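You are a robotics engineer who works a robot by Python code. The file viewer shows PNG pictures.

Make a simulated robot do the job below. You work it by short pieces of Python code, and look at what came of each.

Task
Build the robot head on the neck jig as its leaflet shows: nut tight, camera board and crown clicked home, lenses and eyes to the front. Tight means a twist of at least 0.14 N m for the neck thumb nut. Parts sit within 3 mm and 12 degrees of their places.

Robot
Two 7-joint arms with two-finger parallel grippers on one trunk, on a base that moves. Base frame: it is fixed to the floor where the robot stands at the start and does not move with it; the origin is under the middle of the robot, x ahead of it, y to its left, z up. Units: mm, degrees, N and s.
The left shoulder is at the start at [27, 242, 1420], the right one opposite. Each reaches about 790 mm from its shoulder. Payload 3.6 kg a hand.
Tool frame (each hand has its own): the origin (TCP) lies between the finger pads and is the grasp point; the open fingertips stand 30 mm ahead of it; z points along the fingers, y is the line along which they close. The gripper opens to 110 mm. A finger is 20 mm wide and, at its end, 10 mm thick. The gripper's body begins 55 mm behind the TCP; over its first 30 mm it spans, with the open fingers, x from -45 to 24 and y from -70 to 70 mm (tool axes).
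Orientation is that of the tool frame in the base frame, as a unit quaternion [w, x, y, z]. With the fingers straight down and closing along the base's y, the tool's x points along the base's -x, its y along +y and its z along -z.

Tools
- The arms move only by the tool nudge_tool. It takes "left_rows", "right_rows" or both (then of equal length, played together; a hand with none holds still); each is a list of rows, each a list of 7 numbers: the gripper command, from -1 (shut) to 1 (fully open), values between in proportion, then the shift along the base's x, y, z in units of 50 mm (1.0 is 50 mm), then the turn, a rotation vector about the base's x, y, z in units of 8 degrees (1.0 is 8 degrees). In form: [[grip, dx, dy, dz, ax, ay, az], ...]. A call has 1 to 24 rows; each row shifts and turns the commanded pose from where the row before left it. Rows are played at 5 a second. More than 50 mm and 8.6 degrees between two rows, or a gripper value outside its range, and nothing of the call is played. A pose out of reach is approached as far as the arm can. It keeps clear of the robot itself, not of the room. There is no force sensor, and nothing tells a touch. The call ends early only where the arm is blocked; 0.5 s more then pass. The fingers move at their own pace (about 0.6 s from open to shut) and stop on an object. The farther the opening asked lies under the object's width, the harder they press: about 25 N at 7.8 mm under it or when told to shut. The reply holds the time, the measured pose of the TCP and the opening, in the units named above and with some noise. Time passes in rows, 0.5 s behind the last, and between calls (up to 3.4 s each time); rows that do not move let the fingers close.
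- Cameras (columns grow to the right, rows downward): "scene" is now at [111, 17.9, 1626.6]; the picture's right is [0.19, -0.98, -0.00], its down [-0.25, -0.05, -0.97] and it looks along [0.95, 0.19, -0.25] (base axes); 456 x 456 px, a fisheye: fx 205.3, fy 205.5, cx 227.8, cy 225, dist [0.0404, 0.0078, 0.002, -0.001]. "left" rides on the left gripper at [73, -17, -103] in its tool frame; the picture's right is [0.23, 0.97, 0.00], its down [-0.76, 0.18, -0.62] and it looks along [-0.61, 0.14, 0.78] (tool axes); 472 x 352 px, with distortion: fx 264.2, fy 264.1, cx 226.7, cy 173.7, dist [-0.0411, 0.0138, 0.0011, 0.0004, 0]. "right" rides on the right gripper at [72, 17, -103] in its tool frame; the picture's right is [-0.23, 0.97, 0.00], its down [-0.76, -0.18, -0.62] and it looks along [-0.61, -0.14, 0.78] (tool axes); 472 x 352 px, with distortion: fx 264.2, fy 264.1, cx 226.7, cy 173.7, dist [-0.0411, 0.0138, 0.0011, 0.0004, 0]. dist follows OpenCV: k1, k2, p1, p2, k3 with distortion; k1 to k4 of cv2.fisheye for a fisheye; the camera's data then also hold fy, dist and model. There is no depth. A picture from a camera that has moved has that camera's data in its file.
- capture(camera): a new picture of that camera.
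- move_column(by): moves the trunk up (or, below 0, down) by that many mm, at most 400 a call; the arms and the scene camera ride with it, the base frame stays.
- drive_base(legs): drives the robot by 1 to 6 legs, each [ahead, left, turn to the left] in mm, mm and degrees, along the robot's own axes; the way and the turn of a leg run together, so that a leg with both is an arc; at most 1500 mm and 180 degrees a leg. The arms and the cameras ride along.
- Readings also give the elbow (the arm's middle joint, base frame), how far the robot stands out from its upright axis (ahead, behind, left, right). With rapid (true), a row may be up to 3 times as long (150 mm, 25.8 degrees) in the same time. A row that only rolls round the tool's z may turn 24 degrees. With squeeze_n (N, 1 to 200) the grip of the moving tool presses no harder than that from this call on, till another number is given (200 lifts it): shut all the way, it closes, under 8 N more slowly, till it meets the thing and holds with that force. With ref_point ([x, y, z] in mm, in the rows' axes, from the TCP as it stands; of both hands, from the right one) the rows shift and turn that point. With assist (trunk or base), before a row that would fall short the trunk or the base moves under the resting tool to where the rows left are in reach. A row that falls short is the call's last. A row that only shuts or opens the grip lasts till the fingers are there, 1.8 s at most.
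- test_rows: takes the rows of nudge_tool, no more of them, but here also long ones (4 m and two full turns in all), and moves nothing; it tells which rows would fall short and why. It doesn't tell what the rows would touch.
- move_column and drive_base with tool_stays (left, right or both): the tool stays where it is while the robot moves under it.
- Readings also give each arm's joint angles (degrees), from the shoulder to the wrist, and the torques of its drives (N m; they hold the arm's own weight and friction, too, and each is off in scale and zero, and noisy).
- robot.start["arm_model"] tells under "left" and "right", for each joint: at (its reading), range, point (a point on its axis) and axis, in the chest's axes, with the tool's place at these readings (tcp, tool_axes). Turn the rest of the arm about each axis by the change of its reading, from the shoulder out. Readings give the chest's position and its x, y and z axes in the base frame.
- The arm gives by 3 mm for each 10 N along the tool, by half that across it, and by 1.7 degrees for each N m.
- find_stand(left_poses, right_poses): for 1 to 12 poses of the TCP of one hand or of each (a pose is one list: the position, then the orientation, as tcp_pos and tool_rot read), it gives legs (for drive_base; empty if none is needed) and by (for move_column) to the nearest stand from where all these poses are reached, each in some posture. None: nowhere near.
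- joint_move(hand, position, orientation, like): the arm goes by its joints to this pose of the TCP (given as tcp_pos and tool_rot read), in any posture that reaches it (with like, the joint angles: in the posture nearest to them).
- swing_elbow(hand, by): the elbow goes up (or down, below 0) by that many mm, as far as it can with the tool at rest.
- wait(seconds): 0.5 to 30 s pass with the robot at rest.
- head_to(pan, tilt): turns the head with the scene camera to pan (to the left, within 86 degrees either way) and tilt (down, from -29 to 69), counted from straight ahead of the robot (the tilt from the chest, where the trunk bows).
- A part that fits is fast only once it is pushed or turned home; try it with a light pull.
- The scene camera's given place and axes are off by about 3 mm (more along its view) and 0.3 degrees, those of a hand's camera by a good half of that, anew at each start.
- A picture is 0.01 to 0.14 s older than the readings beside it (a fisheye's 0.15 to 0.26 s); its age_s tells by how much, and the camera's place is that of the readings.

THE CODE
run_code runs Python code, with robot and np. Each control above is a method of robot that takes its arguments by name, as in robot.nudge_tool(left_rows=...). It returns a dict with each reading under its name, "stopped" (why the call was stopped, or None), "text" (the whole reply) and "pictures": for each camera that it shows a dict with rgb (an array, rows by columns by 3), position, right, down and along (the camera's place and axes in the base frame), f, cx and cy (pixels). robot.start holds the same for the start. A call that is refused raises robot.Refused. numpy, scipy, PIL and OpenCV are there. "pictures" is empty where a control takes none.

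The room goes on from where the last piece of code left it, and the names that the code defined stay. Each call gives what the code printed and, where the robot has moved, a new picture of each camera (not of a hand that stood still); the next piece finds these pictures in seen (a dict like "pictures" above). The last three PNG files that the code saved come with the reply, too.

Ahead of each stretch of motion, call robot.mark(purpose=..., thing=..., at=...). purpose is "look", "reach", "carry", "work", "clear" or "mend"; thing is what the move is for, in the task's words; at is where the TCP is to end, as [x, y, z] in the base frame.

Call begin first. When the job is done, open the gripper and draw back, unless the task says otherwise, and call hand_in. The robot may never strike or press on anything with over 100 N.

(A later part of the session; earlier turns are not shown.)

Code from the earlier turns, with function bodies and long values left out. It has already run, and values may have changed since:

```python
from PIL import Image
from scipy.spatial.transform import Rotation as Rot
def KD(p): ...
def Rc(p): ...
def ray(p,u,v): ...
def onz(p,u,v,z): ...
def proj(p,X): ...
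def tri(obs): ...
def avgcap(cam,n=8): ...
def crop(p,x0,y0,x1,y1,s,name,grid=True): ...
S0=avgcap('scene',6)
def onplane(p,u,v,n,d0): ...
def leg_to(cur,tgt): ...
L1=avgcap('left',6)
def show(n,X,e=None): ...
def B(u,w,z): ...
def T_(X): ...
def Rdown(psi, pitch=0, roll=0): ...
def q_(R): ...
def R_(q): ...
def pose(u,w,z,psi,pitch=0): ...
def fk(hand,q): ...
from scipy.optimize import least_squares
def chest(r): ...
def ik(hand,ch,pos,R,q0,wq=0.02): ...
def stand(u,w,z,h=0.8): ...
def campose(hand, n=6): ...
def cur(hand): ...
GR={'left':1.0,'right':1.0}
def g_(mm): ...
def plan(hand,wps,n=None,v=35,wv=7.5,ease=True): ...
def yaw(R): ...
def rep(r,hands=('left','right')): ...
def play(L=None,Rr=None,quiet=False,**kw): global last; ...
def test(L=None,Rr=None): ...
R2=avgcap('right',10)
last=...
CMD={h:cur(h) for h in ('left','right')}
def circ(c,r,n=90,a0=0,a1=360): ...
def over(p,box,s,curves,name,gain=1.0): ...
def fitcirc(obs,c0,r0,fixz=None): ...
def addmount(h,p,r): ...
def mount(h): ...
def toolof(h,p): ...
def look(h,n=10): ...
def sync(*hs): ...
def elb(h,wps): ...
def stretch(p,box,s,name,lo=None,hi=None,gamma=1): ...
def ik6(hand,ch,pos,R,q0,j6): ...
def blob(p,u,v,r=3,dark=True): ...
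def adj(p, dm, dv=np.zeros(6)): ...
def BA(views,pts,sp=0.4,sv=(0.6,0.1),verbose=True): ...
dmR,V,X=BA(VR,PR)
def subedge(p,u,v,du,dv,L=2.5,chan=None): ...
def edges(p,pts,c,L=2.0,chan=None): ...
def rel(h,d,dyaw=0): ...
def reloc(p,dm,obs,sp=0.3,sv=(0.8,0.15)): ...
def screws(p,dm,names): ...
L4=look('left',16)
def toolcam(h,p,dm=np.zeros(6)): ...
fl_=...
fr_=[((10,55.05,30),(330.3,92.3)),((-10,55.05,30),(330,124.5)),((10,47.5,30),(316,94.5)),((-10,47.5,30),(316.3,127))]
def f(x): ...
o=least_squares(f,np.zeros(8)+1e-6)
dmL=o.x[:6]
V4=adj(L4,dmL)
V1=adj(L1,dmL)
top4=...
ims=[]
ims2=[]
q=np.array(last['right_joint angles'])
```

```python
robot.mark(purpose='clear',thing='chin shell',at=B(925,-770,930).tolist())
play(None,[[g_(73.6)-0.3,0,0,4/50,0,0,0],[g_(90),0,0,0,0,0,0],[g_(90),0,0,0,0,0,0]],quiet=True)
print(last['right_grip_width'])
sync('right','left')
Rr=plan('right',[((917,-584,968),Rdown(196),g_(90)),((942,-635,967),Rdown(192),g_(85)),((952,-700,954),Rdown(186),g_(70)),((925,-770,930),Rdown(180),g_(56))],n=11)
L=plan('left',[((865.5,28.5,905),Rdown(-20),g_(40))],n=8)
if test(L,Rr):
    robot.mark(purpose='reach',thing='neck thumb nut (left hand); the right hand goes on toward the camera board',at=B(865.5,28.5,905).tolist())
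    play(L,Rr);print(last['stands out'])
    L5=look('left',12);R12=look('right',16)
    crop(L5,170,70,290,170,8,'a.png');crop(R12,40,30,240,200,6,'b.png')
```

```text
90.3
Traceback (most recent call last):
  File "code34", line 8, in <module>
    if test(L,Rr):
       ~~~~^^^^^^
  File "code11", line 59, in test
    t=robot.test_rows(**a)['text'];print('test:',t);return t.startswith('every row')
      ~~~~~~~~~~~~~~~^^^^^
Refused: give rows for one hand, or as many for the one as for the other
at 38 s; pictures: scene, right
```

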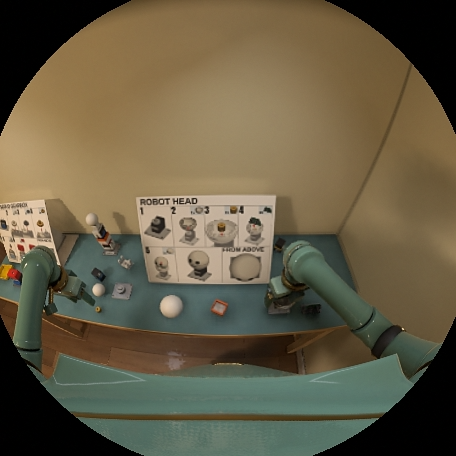

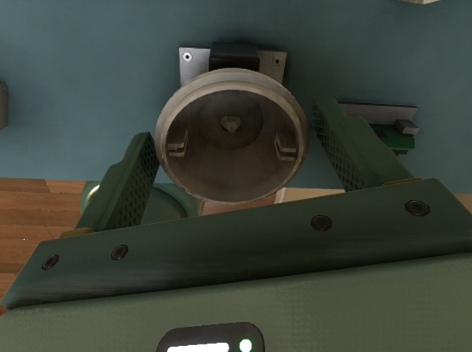

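```python
R12=look('right',16)
sync('right','left');print(T_(CMD['right'][0]))
Rr=plan('right',[((916,-584,969),Rdown(196),g_(90)),((942,-635,971),Rdown(192),g_(85)),((952,-700,955),Rdown(186),g_(70)),((925,-770,930),Rdown(180),g_(56))],n=11)
L=plan('left',[((865.5,28.5,905),Rdown(-20),g_(40))],n=11)
if test(L,Rr):
    robot.mark(purpose='reach',thing='neck thumb nut (left hand); the right hand goes on toward the camera board',at=B(865.5,28.5,905).tolist())
    play(L,Rr);print(last['stands out'])
    L5=look('left',12);R13=look('right',16)
    crop(L5,170,70,290,170,8,'a.png');crop(R13,0,30,200,200,6,'b.png')
```

```text
right tool by cam [ 916.07 -583.67  935.84] yaw -163.95 tilt(0.07,-0.09)
[ 914.98 -583.6   936.3 ]
test: every row is in reach
t: 39.7
left_tcp_pos: [797.1, 332.7, 930.6]
left_tool_rot: [0.0, -0.064, 0.998, 0.0]
left_grip_width: 43.1
left_joint angles: [-8.9, 29.2, 18.7, 109.4, 80.4, -131.9, 28.7]
left_joint torques: [4.69, 8.25, 2.42, 3.05, -0.17, 0.11, -0.07]
left_elbow: [549.9, 189.2, 1070.7]
right_tcp_pos: [1135.4, -314.0, 956.3]
right_tool_rot: [0.001, 0.972, 0.233, -0.004]
right_grip_width: 62.1
right_joint angles: [18.7, 37.3, -27.4, 109.4, 89.2, -130.7, -104.4]
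right_joint torques: [10.26, 3.74, 3.04, 4.49, -0.15, -0.23, -0.33]
right_elbow: [956.3, -534.1, 1098.7]
left joints allow a turn about the tool's z of: [200.0, -190.0]
right joints allow a turn about the tool's z of: [270.0, -60.0]
trunk travel left (down, up): [-453.0, 310.0]
robot x, y, heading: [683.8, -193.0, 21.0]
stands out: [480.0, 302.0, 509.0, 497.0]
chest position: [699.8, -185.6, 1340.2]
chest axes: [[0.9337, 0.3553, -0.0453], [-0.3556, 0.9346, -0.0004], [0.0422, 0.0165, 0.999]]
head pan, tilt: [0.0, 47.9]
stopped in row 9 (right hand): the arm was blocked; the commanded pose is now the measured one
t 39.7 stopped stopped in row 9 (right hand): the arm was blocked; the commanded pose is now the measured one
left uwz [863.2  29.5 930.6] cmd [865.5  28.5 905. ] yaw -13.4 tilt(0.0,0.0) w 43.1 
   q [-8.9, 29.2, 18.7, 109.4, 80.4, -131.9, 28.7] tq [4.69, 8.25, 2.42, 3.05, -0.17, 0.11, -0.07] elb [ 581.  -17. 1071.]
right uwz [ 951.1 -695.1  956.3] cmd [ 925. -770.  930.] yaw -173.7 tilt(-0.5,-0.1) w 62.1 
   q [18.7, 37.3, -27.4, 109.4, 89.2, -130.7, -104.4] tq [10.26, 3.74, 3.04, 4.49, -0.15, -0.23, -0.33] elb [ 706. -838. 1099.]
[480.0, 302.0, 509.0, 497.0]
left tool by cam [864.23  28.79 928.8 ] yaw -13.48 tilt(0.02,0.09)
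right tool by cam [ 951.98 -695.28  955.27] yaw -173.83 tilt(-0.43,0.07)
at 40 s; pictures: scene, right, left, a.png, b.png
```

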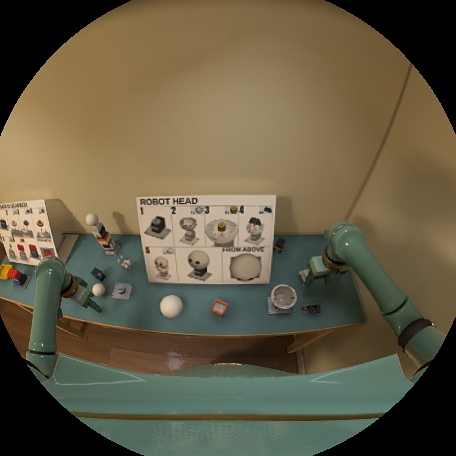

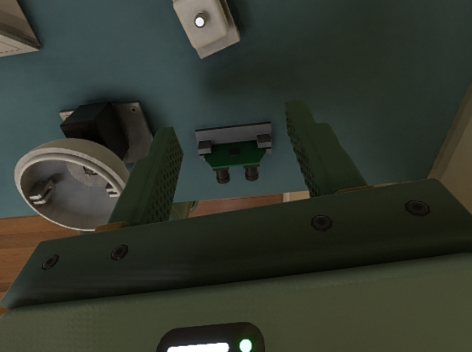

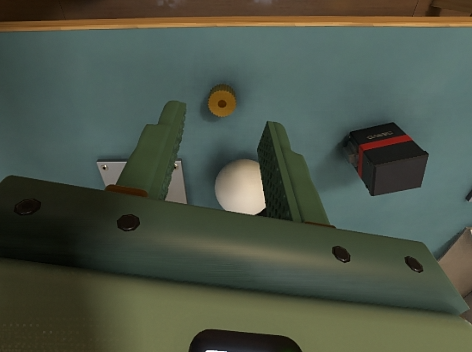

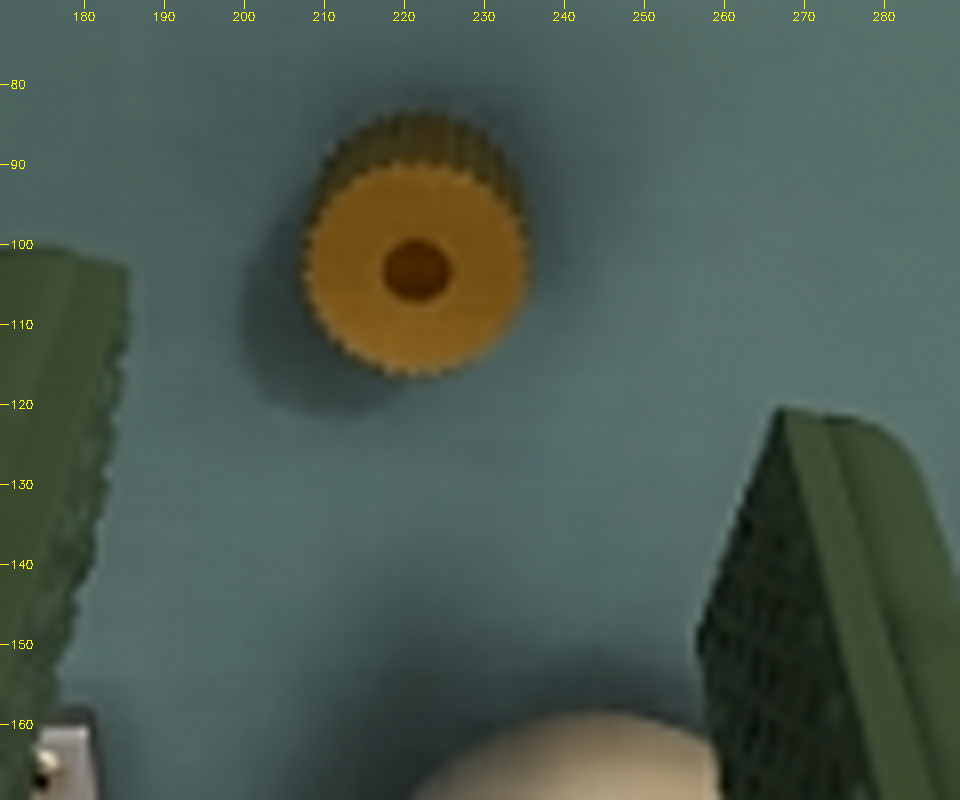

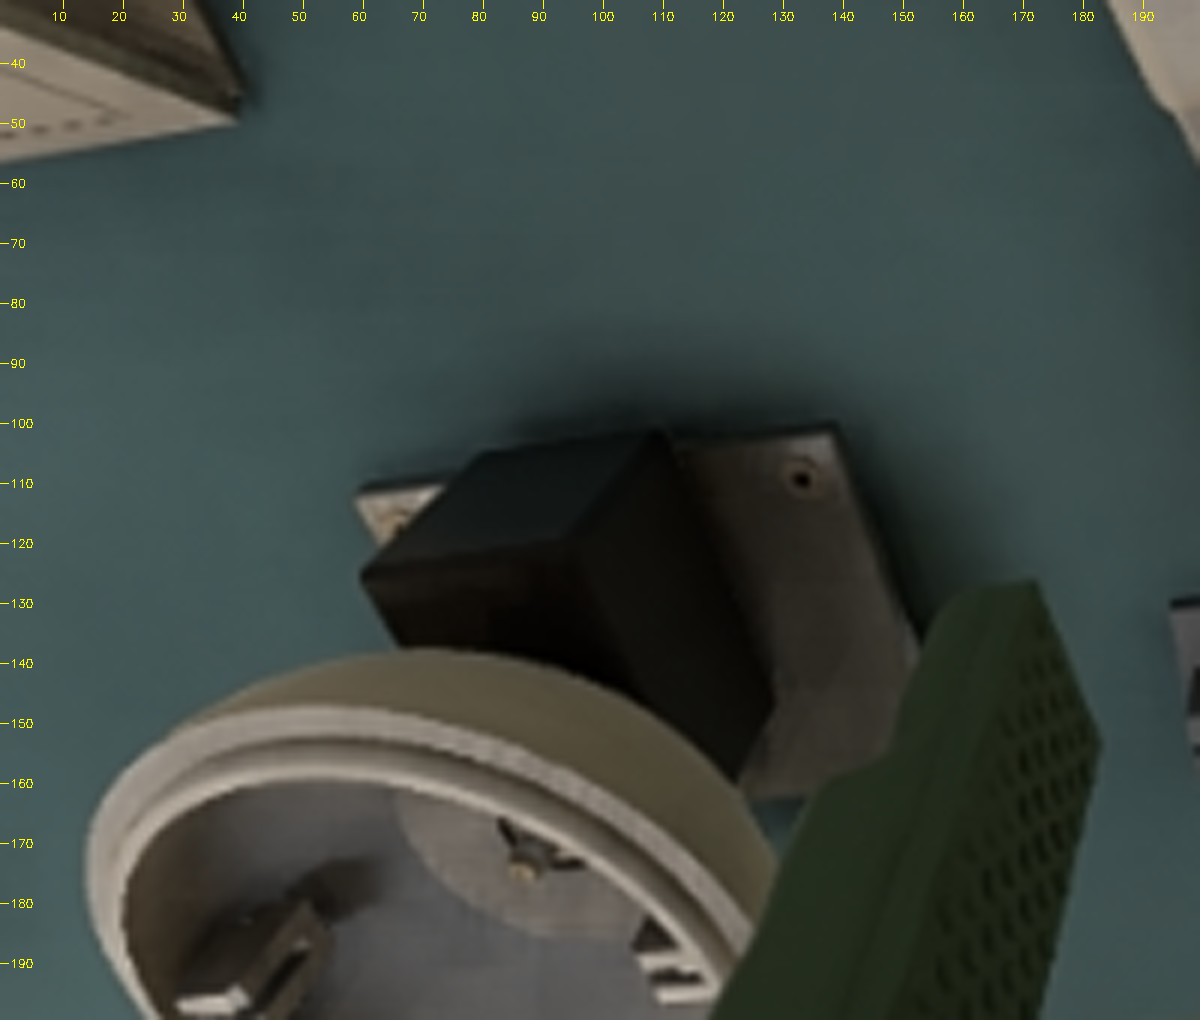

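```python
sync('right','left');GR['right']=g_(62);GR['left']=g_(43)
robot.mark(purpose='mend',thing='right elbow away from the wall',at=list(last['right_tcp_pos']))
last=robot.swing_elbow(hand='right',by=-55);rep(last,['right']);print(last['stands out'],last['text'][-200:])
```

```text
t 40.8 stopped None
right uwz [ 951.2 -695.1  956.3] cmd [ 951.1 -695.1  956.3] yaw -173.6 tilt(-0.3,0.3) w 62.1 
   q [11.5, 15.9, -6.0, 109.5, 86.6, -157.0, -106.2] tq [8.31, 1.93, 0.5, 5.46, -0.23, -0.17, -0.38] elb [ 688. -745. 1045.]
[480.0, 302.0, 509.0, 385.0] tands out: [480.0, 302.0, 509.0, 385.0]
chest position: [699.1, -184.6, 1339.1]
chest axes: [[0.9336, 0.3555, -0.0457], [-0.3559, 0.9345, -0.0006], [0.0425, 0.0168, 0.999]]
head pan, tilt: [0.0, 47.9]
at 41 s; pictures: scene
```

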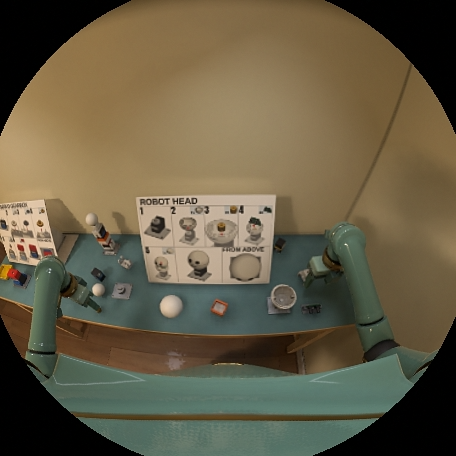

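```python
V5=adj(L5,dmL)
top5=edges(L5,[(221.7+13.8*np.cos(a),103.2+13.2*np.sin(a)) for a in np.radians(np.arange(0,360,20))],(221.7,103.2),1.5,chan=(1,0,-1))
print(fitcirc([(V4,top4),(V5,top5)],(865,28,861),10))
for z in (859,861,863): print(fitcirc([(V5,top5)],(865,28,z),10,z)[0],fitcirc([(V4,top4)],(865,28,z),10,z)[0])
def jac(hand,q):
    t0,R0,_=fk(hand,q);J=np.zeros((6,7))
    for i in range(7):
        d=q.copy();d[i]+=0.01;t,Rr,_=fk(hand,d);J[:,i]=np.r_[t-t0,200*Rot.from_matrix(Rr@R0.T).as_rotvec()]/0.01
    return t0,R0,J
def simrows(hand,q,rows,ch=None):
    cp,cR=ch or chest(last);q=np.array(q,float);t,Rm,_=fk(hand,q);out=[]
    for w in rows:
        for k in range(3):
            t=t+cR.T@(50*np.array(w[1:4]))/3;Rm=Rot.from_rotvec(cR.T@np.radians(8*np.array(w[4:7]))/3).as_matrix()@Rm
            for it in range(2):
                t0,R0,J=jac(hand,q);q=q+np.linalg.pinv(J)@np.r_[t-t0,200*Rot.from_matrix(Rm@R0.T).as_rotvec()]
        out.append((q.round(),T_(cR@fk(hand,q)[2][3]+cp).round()))
    return out
for o in simrows('right',[18.5,26.2,-40.2,113.5,81.4,-134.8,-98.3],Rr): print(*o)
```

```text
(array([862.75,  27.56, 869.08,   9.2 ]), np.float64(0.3728167110813466))
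[866.78  27.03 859.     9.7 ] [866.81  28.64 859.     9.69]
[865.9   27.07 861.     9.59] [866.09  28.49 861.     9.61]
[865.02  27.11 863.     9.48] [865.36  28.34 863.     9.52]
[  20.   27.  -41.  115.   86. -139.  -94.] [ 717. -786. 1072.]
[  23.   28.  -42.  117.   92. -142.  -88.] [ 728. -792. 1080.]
[  23.   29.  -40.  116.   93. -141.  -90.] [ 728. -799. 1083.]
[  22.   32.  -35.  114.   93. -139.  -94.] [ 725. -810. 1089.]
[  21.   33.  -32.  113.   92. -137.  -98.] [ 720. -820. 1092.]
[  20.   35.  -28.  111.   90. -135. -102.] [ 712. -827. 1093.]
[  17.   36.  -25.  110.   88. -131. -106.] [ 700. -835. 1095.]
[  14.   38.  -22.  110.   86. -128. -108.] [ 685. -845. 1097.]
[  10.   40.  -19.  110.   85. -125. -112.] [ 670. -855. 1099.]
[   7.   41.  -16.  109.   83. -122. -114.] [ 656. -862. 1102.]
[   6.   42.  -14.  109.   83. -120. -116.] [ 649. -865. 1104.]
at 41 s; pictures: none, as the robot has not moved
```

```python
sync('right','left')
def chk(hand,rows):
    o=simrows(hand,last[hand+'_joint angles'],rows);E=np.array([x[1] for x in o]);Q=np.array([x[0] for x in o])
    print(hand,'elbow w min %.0f'%E[:,1].min(),'end',E[-1],'q min',Q.min(0),'q max',Q.max(0));return E[:,1].min()>-805
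Rr=plan('right',[((948,-715,934),Rdown(184),g_(58)),((925,-770,924),Rdown(180),g_(56))],n=6)
L=plan('left',[((865.7,27.8,905),Rdown(-18),g_(38)),((865.7,27.6,884.5),Rdown(-20),g_(34))],n=6)
if chk('right',Rr) and test(L,Rr):
    robot.mark(purpose='reach',thing='neck thumb nut (left hand); the right hand goes on toward the camera board',at=B(865.7,27.6,884.5).tolist())
    play(L,Rr);print(last['stands out'])
    L6=look('left',12);R14=look('right',16)
    V6=adj(L6,dmL);P,Rt=toolof('left',L6)
    over(V6,(170,80,290,170),8,[circ((865.7,27.6,861),9.8,40),circ((865.7,27.6,849),9.8,40)],'a.png',1.4);crop(R14,0,30,200,200,6,'b.png')
```

```text
right elbow w min -775 end [ 642. -775. 1049.] q min [   3.   15.   -5.  107.   75. -153. -123.] q max [  11.   21.    4.  108.   82. -139. -111.]
test: every row is in reach
t 42.7 stopped None
left uwz [866.2  25.6 882.9] cmd [865.7  27.6 884.5] yaw -20.2 tilt(-0.1,0.0) w 34.4 
   q [-8.8, 27.2, 15.7, 102.1, 69.8, -119.3, 12.2] tq [4.99, 8.17, 2.49, 3.17, -0.11, 0.06, -0.1] elb [ 582.  -27. 1062.]
right uwz [ 925.  -770.6  923.4] cmd [ 925. -770.  924.] yaw 179.8 tilt(-0.0,-0.2) w 56.3 
   q [3.3, 25.6, -0.2, 107.7, 77.3, -135.5, -121.0] tq [7.59, 4.43, 1.57, 5.07, -0.17, -0.23, -0.4] elb [ 646. -798. 1060.]
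[452.0, 302.0, 507.0, 441.0]
left tool by cam [867.03  26.49 883.49] yaw -20.15 tilt(-0.07,-0.11)
right tool by cam [ 926.2  -770.49  925.02] yaw 179.83 tilt(-0.07,-0.23)
at 43 s; pictures: scene, right, left, a.png, b.png
```

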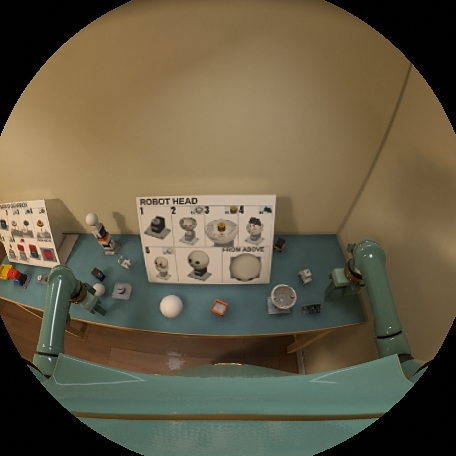

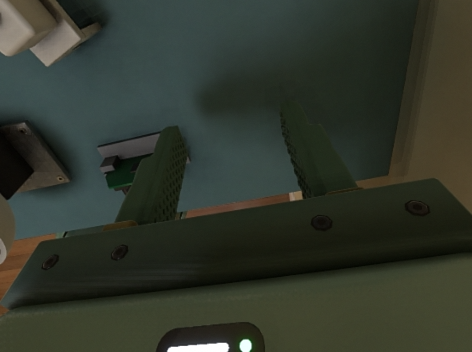

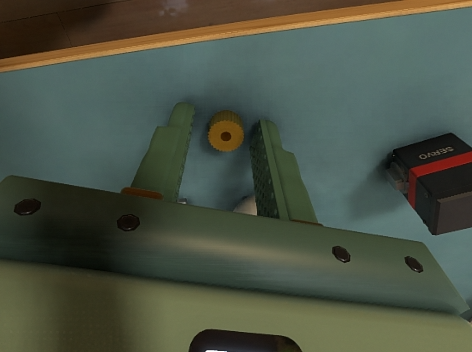

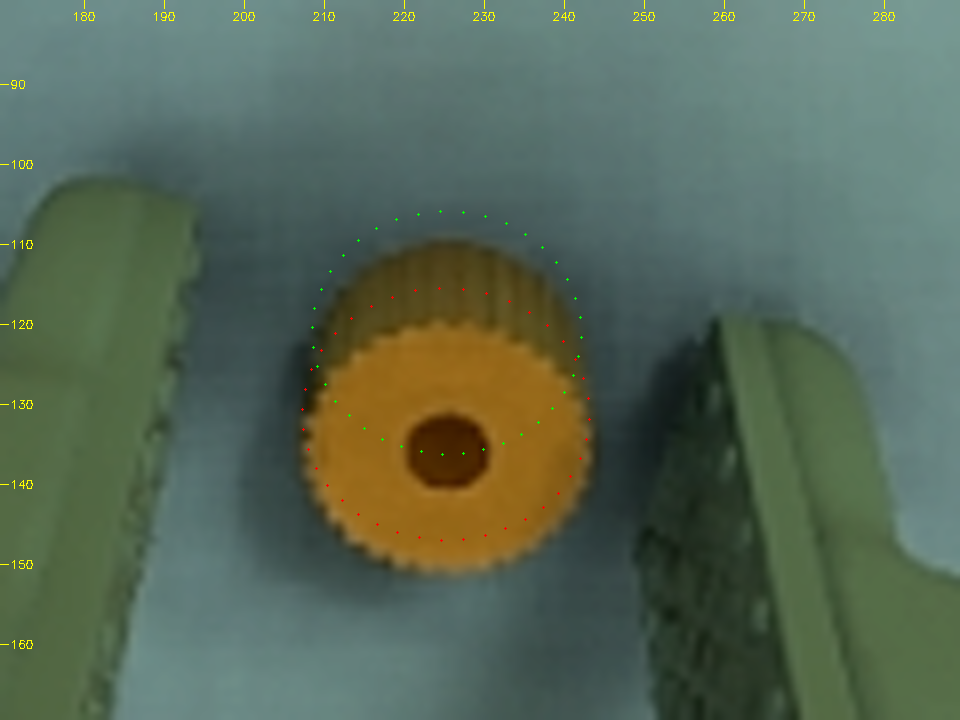

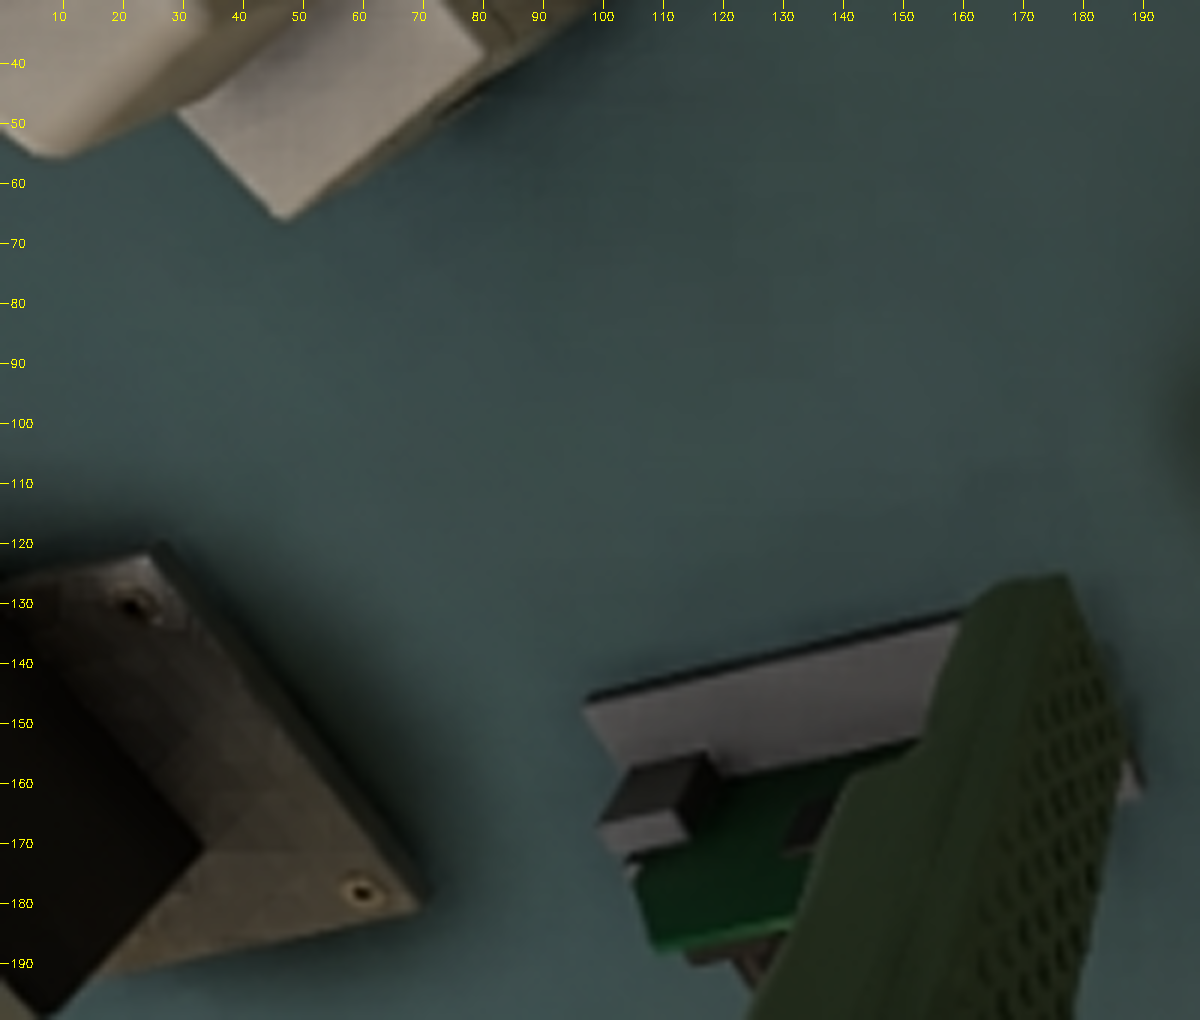

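```python
a=stretch(L5,(335,110,445,205),6,None,gamma=.7);b=stretch(L6,(375,125,472,245),6,None,gamma=.7)
c=np.zeros((720,a.shape[1]+b.shape[1],3),np.uint8);c[:a.shape[0],:a.shape[1]]=a;c[:,a.shape[1]:]=b;Image.fromarray(c).save('a.png')
stretch(L5,(85,150,200,215),9,'b.png')
top6=edges(L6,[(225.4+18*np.cos(a),135.4+15.8*np.sin(a)) for a in np.radians(np.arange(0,360,20))],(225.4,135.4),1.5,chan=(1,0,-1))
for z in (857,861,865,869): print(z,[fitcirc([(V,t)],(865,28,z),10,z)[0] for V,t in ((V4,top4),(V5,top5),(V6,top6))])
```

```text
857 [array([867.54,  28.79, 857.  ,   9.78]), array([867.65,  26.99, 857.  ,   9.81]), array([870.65,  27.11, 857.  ,  10.12])]
861 [array([866.09,  28.49, 861.  ,   9.61]), array([865.9 ,  27.07, 861.  ,   9.59]), array([868.32,  27.42, 861.  ,   9.81])]
865 [array([864.64,  28.19, 865.  ,   9.43]), array([864.15,  27.15, 865.  ,   9.37]), array([865.99,  27.73, 865.  ,   9.5 ])]
869 [array([863.18,  27.89, 869.  ,   9.26]), array([862.39,  27.23, 869.  ,   9.15]), array([863.66,  28.04, 869.  ,   9.19])]
at 43 s; pictures: a.png, b.png
```

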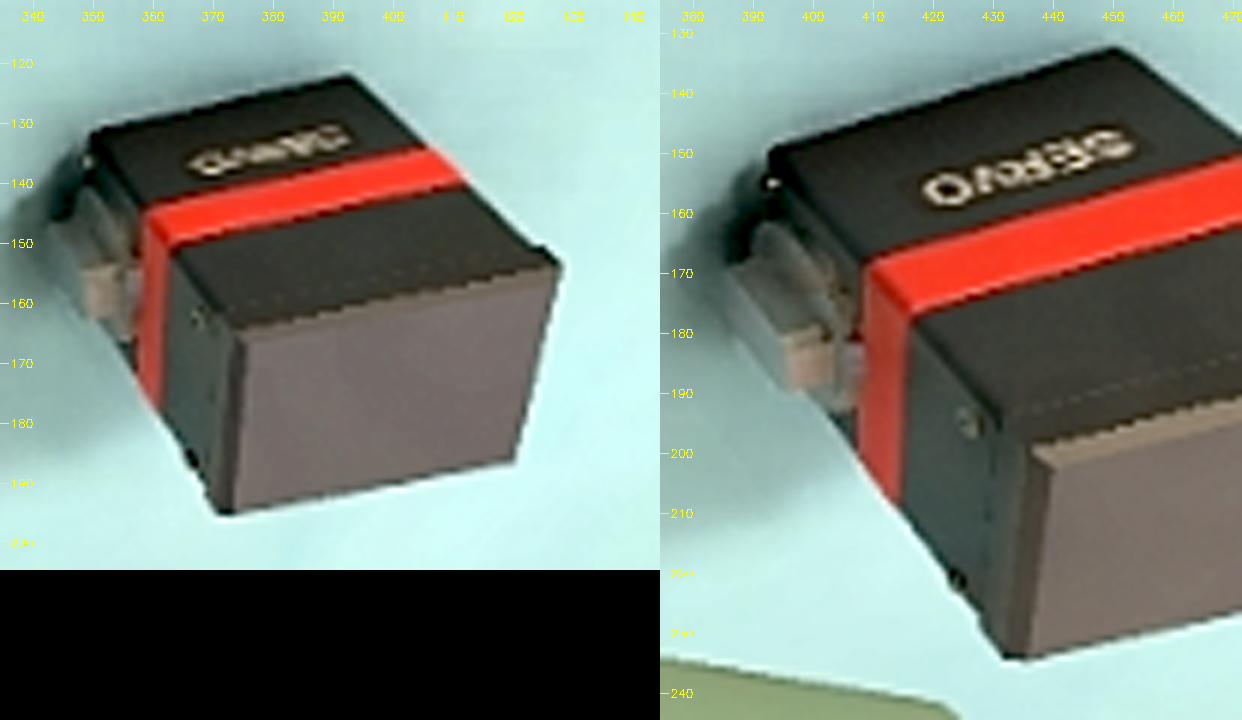

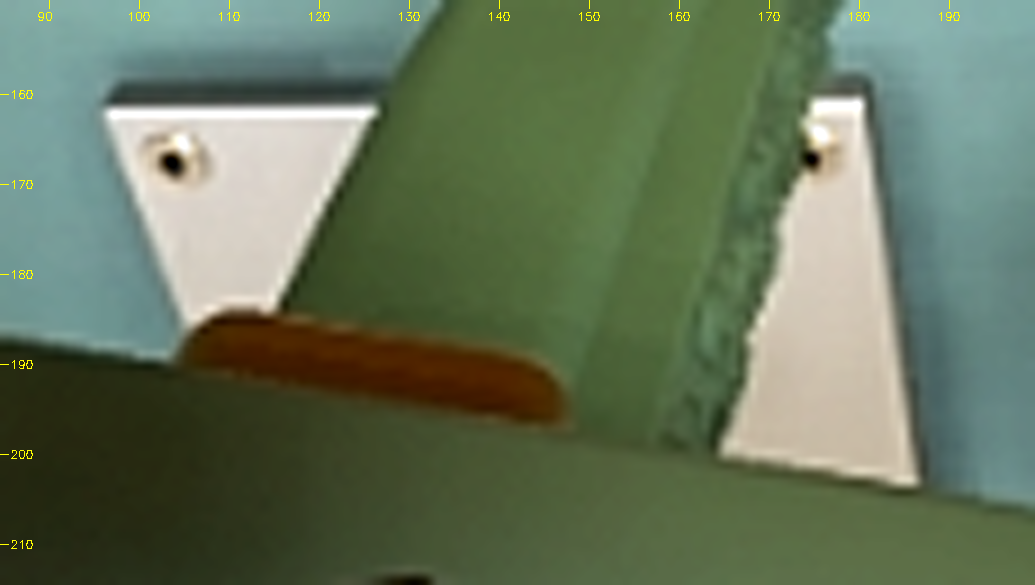

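```python
VL={'L4':L4,'L5':L5,'L6':L6}
PL={'nut':{'L4':blob(L4,222.9,86.3,5),'L5':blob(L5,221.7,103.2,6),'L6':blob(L6,225.5,135.8,7.5)},
'A':{'L4':(329.3,159.7),'L5':(375.3,166),'L6':(440.5,202.3)},'red':{'L4':(322.3,147.8),'L5':(363.5,151),'L6':(416,177)},
'bot':{'L4':(348,132.3),'L5':(392.5,121.8),'L6':(450,132.3)},'fr':{'L4':(358,182.5),'L5':(420,186.3)},
's1':{'L4':blob(L4,104,121,2.5),'L5':blob(L5,103.7,167.6,2.5)},'s2':{'L4':blob(L4,168,133.3,2.2),'L5':(174.8,167.2)}}
dm_,V,X=BA(VL,PL)
VL2={k:adj(v,dmL) for k,v in VL.items()}
dm2,V,X=BA(VL2,PL)
for z in (863,865,867):
    q=toolcam('left',L6,dmL);zt=T_(toolof('left',L6)[0])[2]-z;print(z,onplane(q,*PL['nut']['L6'],np.array([0,0,1.]),zt))
```

```text
mount [0.24 0.39 0.33 0.01 0.03 0.02] sd [1.32 1.4  1.43 0.16 0.16 0.17] cost 11.3
L4 [-0.23 -0.02 -0.32 -0.02 -0.01 -0.01]
L5 [ 0.19  0.55  0.72  0.04 -0.    0.  ]
L6 [ 0.03 -0.53 -0.4  -0.01  0.02  0.  ]
nut [862.16  26.02 867.01] [[0.1, 0.0], [-0.0, 0.0], [-0.0, -0.0]]
A [890.28 124.28 900.16] [[0.2, -0.4], [0.4, 0.3], [-0.3, 0.1]]
red [893.22 126.21 877.97] [[0.1, 0.3], [-0.4, -0.2], [0.2, -0.0]]
bot [884.43 157.97 851.07] [[-0.3, -0.1], [0.2, 0.1], [0.0, -0.1]]
fr [909.02 162.92 898.65] [[-0.1, 0.0], [0.1, -0.0]]
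s1 [923.02 -74.98 856.47] [[-0.0, -0.1], [0.1, 0.1]]
s2 [924.14 -14.97 854.87] [[0.1, 0.1], [-0.1, -0.1]]
mount [-0.17 -0.02 -0.    0.01 -0.01 -0.  ] sd [1.32 1.4  1.43 0.16 0.16 0.17] cost 10.9
L4 [ 0.06 -0.16 -0.37 -0.03 -0.02 -0.02]
L5 [0.12 0.55 0.72 0.04 0.   0.  ]
L6 [-0.18 -0.39 -0.36 -0.    0.02  0.01]
nut [863.49  27.57 868.07] [[0.1, 0.0], [-0.0, 0.0], [-0.0, -0.0]]
A [891.72 125.76 900.95] [[0.1, -0.4], [0.4, 0.3], [-0.3, 0.1]]
red [894.69 127.69 878.77] [[0.1, 0.3], [-0.4, -0.2], [0.2, -0.0]]
bot [885.99 159.51 851.8 ] [[-0.3, -0.1], [0.2, 0.2], [0.1, -0.1]]
fr [910.48 164.41 899.44] [[-0.1, 0.0], [0.1, -0.0]]
s1 [924.31 -73.3  857.45] [[-0.0, -0.1], [0.1, 0.1]]
s2 [925.42 -13.37 855.91] [[0.1, 0.1], [-0.1, -0.1]]
863 [ 0.36  1.14 20.49]
865 [ 1.51  0.88 18.49]
867 [ 2.66  0.62 16.49]
at 43 s; pictures: none, as the robot has not moved
```

```python
c,e=fitcirc([(V['L4'],top4),(V['L5'],top5),(V['L6'],top6)],(865,28,867),10);print(c,e)
cur_=[circ(c[:3],c[3],40),circ((c[0],c[1],c[2]-12),c[3],40),circ((c[0],c[1],c[2]-17),c[3],40)]
a=over(V['L6'],(195,95,255,160),10,cur_,None,1.6)
c1=T_(onz(V1,437,83.4,866))
b=over(V1,(405,50,465,115),10,[circ(c1,9.4,40),circ(c1-[0,0,12],9.4,40),circ(c1-[0,0,17],9.4,40)],None,1.6)
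Image.fromarray(np.hstack([a,b])).save('a.png')
S5=avgcap('scene',16)
Image.fromarray(np.hstack([stretch(S0,(184,330,200,348),30,None)[:540],stretch(S5,(212,218,230,236),30,None),stretch(S5,(224,200,242,218),30,None)])).save('b.png')
```

```text
[863.18  27.51 868.67   9.21] 0.10351288462205994
at 43 s; pictures: a.png, b.png
```

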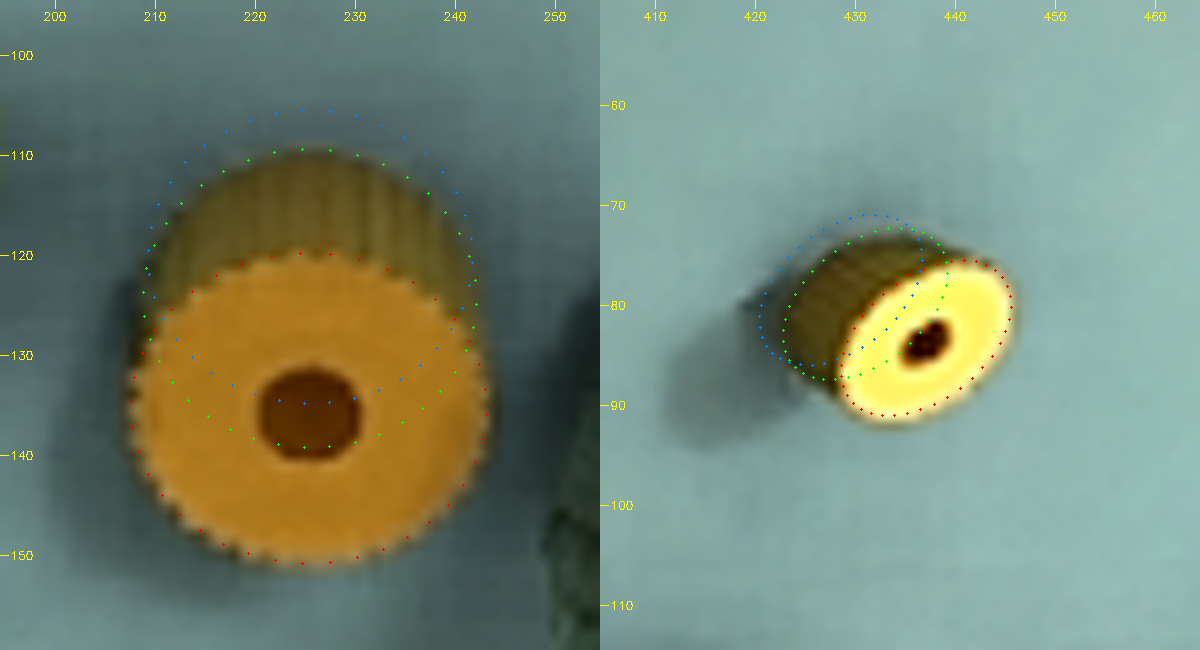

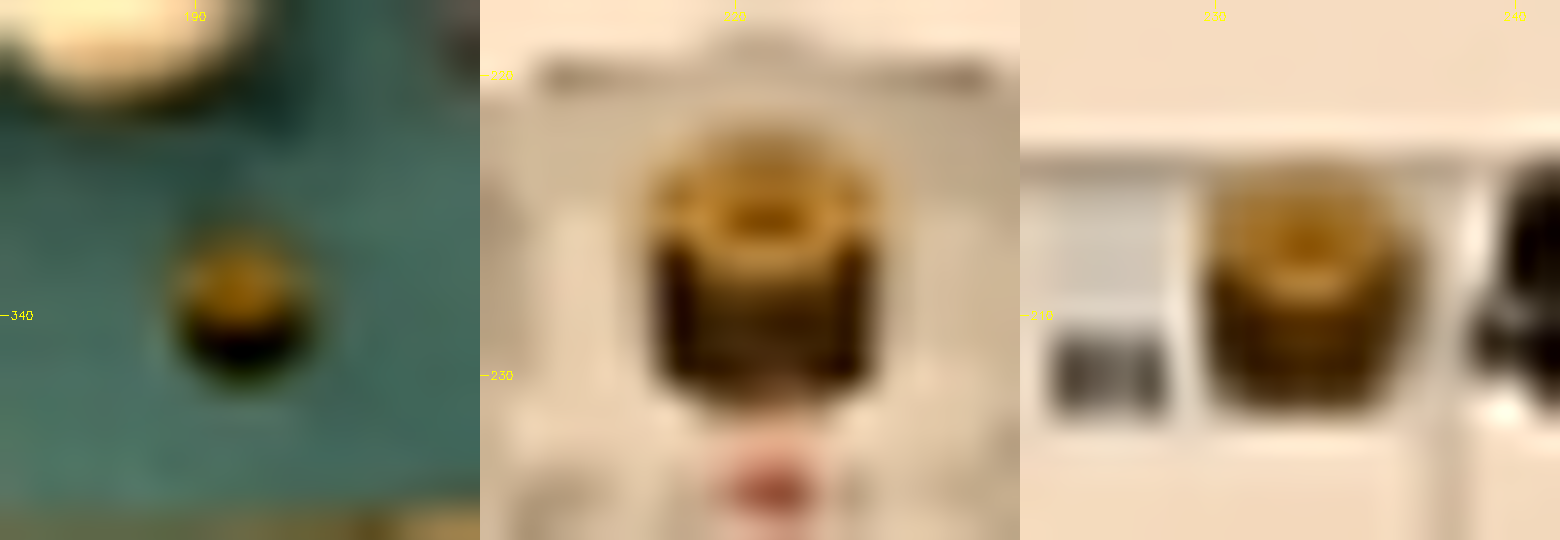

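```python
sync('left')
robot.mark(purpose='reach',thing='neck thumb nut',at=B(863.4,27.5,889).tolist())
rows=plan('left',[rel('left',(-3.4,1.4,5.9))],n=2)+[[-1,0,0,0,0,0,0]]
play(rows,None,squeeze_n=25)
L7=look('left',16)
stretch(L7,(180,85,280,165),12,'a.png',gamma=.8)
```

```text
t 43.8 stopped None
left uwz [862.2  27.3 888.5] cmd [862.8  27.  888.8] yaw -20.1 tilt(-0.1,0.0) w 17.7 
   q [-9.4, 27.6, 16.2, 103.3, 71.0, -120.5, 13.1] tq [4.47, 7.94, 2.44, 3.12, -0.04, 0.0, 0.01] elb [ 580.  -28. 1066.]
left tool by cam [863.66  26.91 887.96] yaw -20.14 tilt(-0.08,-0.03)
at 44 s; pictures: scene, left, a.png
```

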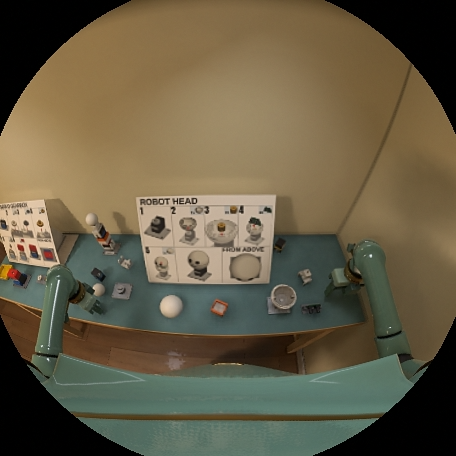

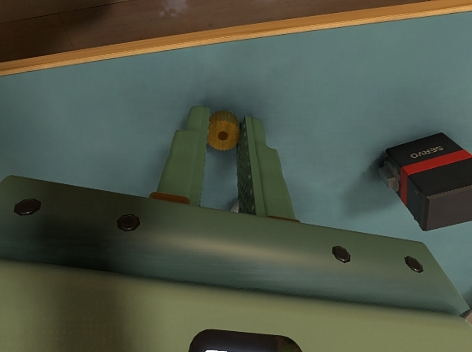

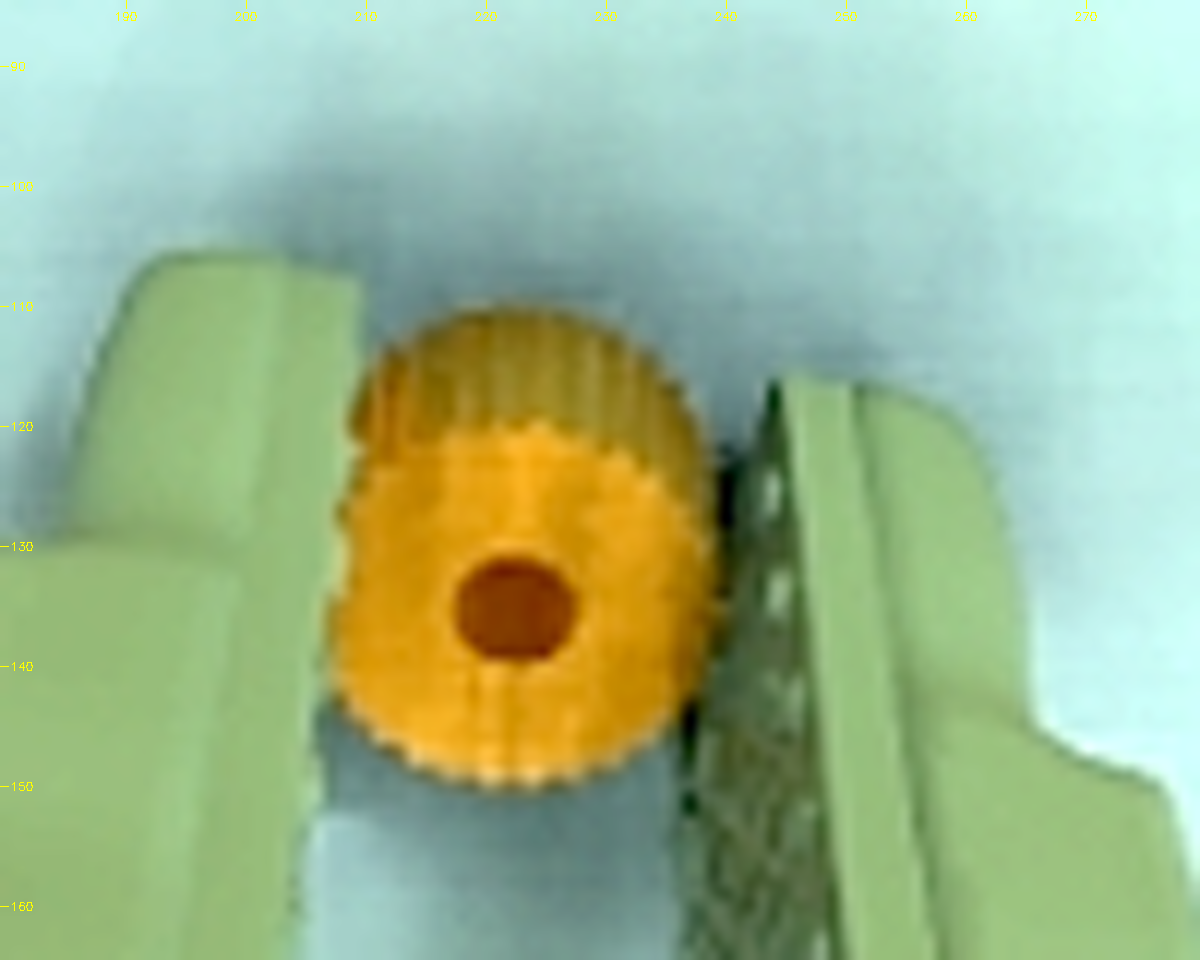

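```python
sync('left')
wps=[((864,15,930),Rdown(-17)),((875,-130,950),Rdown(3)),((895,-380,962),Rdown(30)),((910,-510,982),Rdown(45)),((917,-583,980),Rdown(50))]
L=plan('left',wps,v=42,n=18);print(max(np.linalg.norm(w[1:4]) for w in L));chk('left',L)
if test(L):
    robot.mark(purpose='carry',thing='neck thumb nut to the stud',at=B(917,-583,980).tolist())
    play(L,None)
    L8=look('left',16);crop(L8,130,10,330,190,6,'a.png')
```

```text
0.916449200807465
left elbow w min -339 end [ 768. -339. 1123.] q min [  -9.  -27.  -53.   66.   61. -166.   19.] q max [  35.   29.   17.  124.   90. -126.  161.]
test: every row is in reach
t 49.5 stopped None
left uwz [ 915.7 -581.1  980.7] cmd [ 917. -583.  980.] yaw 50.2 tilt(0.2,0.1) w 17.7 
   q [51.2, -18.8, -74.5, 66.9, 83.1, -120.3, 167.8] tq [10.81, -8.35, 2.75, 3.3, -0.09, 0.13, -0.03] elb [ 829. -306. 1156.]
left tool by cam [ 915.13 -580.92  981.69] yaw 50.12 tilt(0.21,0.04)
at 50 s; pictures: scene, left, a.png
```

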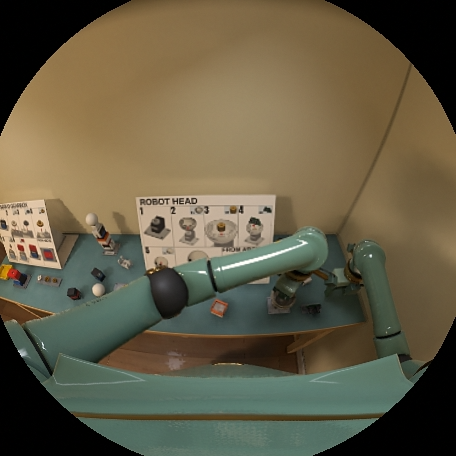

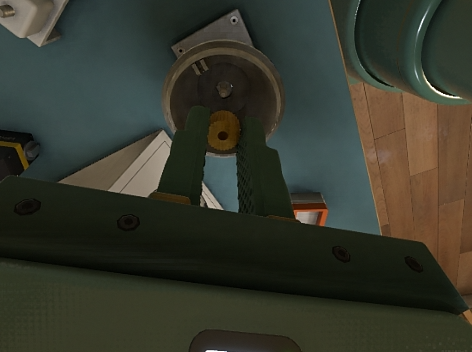

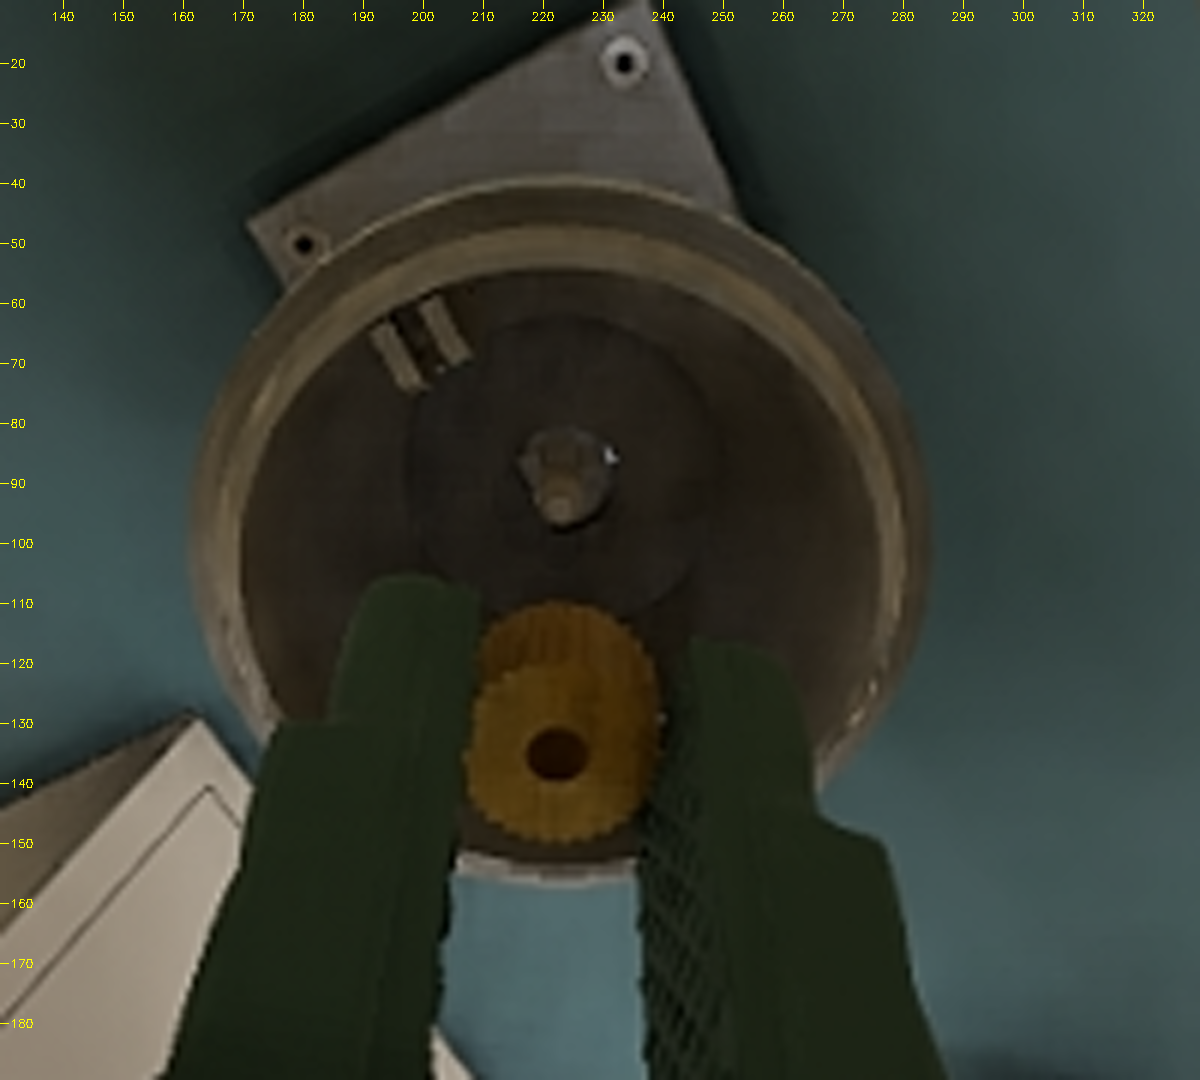

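```python
def ringpts(V,c,r,angs,L=1.8,chan=None):
    out=[]
    for a in np.radians(angs):
        p0=proj(V,B(c[0]+r*np.cos(a),c[1]+r*np.sin(a),c[2]))[0];p1=proj(V,B(c[0]+r*np.cos(a+.01),c[1]+r*np.sin(a+.01),c[2]))[0];t=p1-p0
        out.append(subedge(V,p0[0],p0[1],t[1],-t[0],L,chan))
    return out
V12=reloc(R12,dmR,{**screws(R12,dmR,['sBL','sBR'])})
ob13={'sBR':blob(R13,133,109.3,2.3),'stud':(87.3,175),'hBL':(195,130.5)}
V13=reloc(R13,dmR,ob13)
ob8={'sFR':blob(L8,233.6,20,2.6),'sBR':blob(L8,180.3,50.2,2.6),'stud':(222.9,94)};print(ob8)
W8=reloc(L8,dmL,ob8,sv=(2.5,0.2))
C=[circ((917,-583.1,933),32.5,120),circ((917,-583.1,927.5),38,120),circ((917,-583.1,900.5),18.8,60)]
a=over(V12,(145,55,315,215),4,C,None,1.7);b=over(V13,(0,110,160,270),4,C,None,1.4)
Image.fromarray(np.hstack([a,b])).save('a.png')
over(W8,(150,10,300,170),7,C,'b.png',2.2)
```

```text
reloc [-0.56  0.85 -0.14] [ 0.03  0.05 -0.  ] res [ 0.  -0.  -0.1  0.1]
reloc [ 0.05 -0.09  0.73] [-0.12  0.07 -0.14] res [ 0.5 -0.1 -0.4 -0.  -0.   0.2]
{'sFR': (np.float64(233.59), np.float64(20.15)), 'sBR': (np.float64(180.26), np.float64(50.39)), 'stud': (222.9, 94)}
reloc [ 2.31  0.65 -1.91] [-0.03  0.13 -0.08] res [-0.1  0.   0.3 -0.2 -0.2  0.2]
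at 50 s; pictures: a.png, b.png
```

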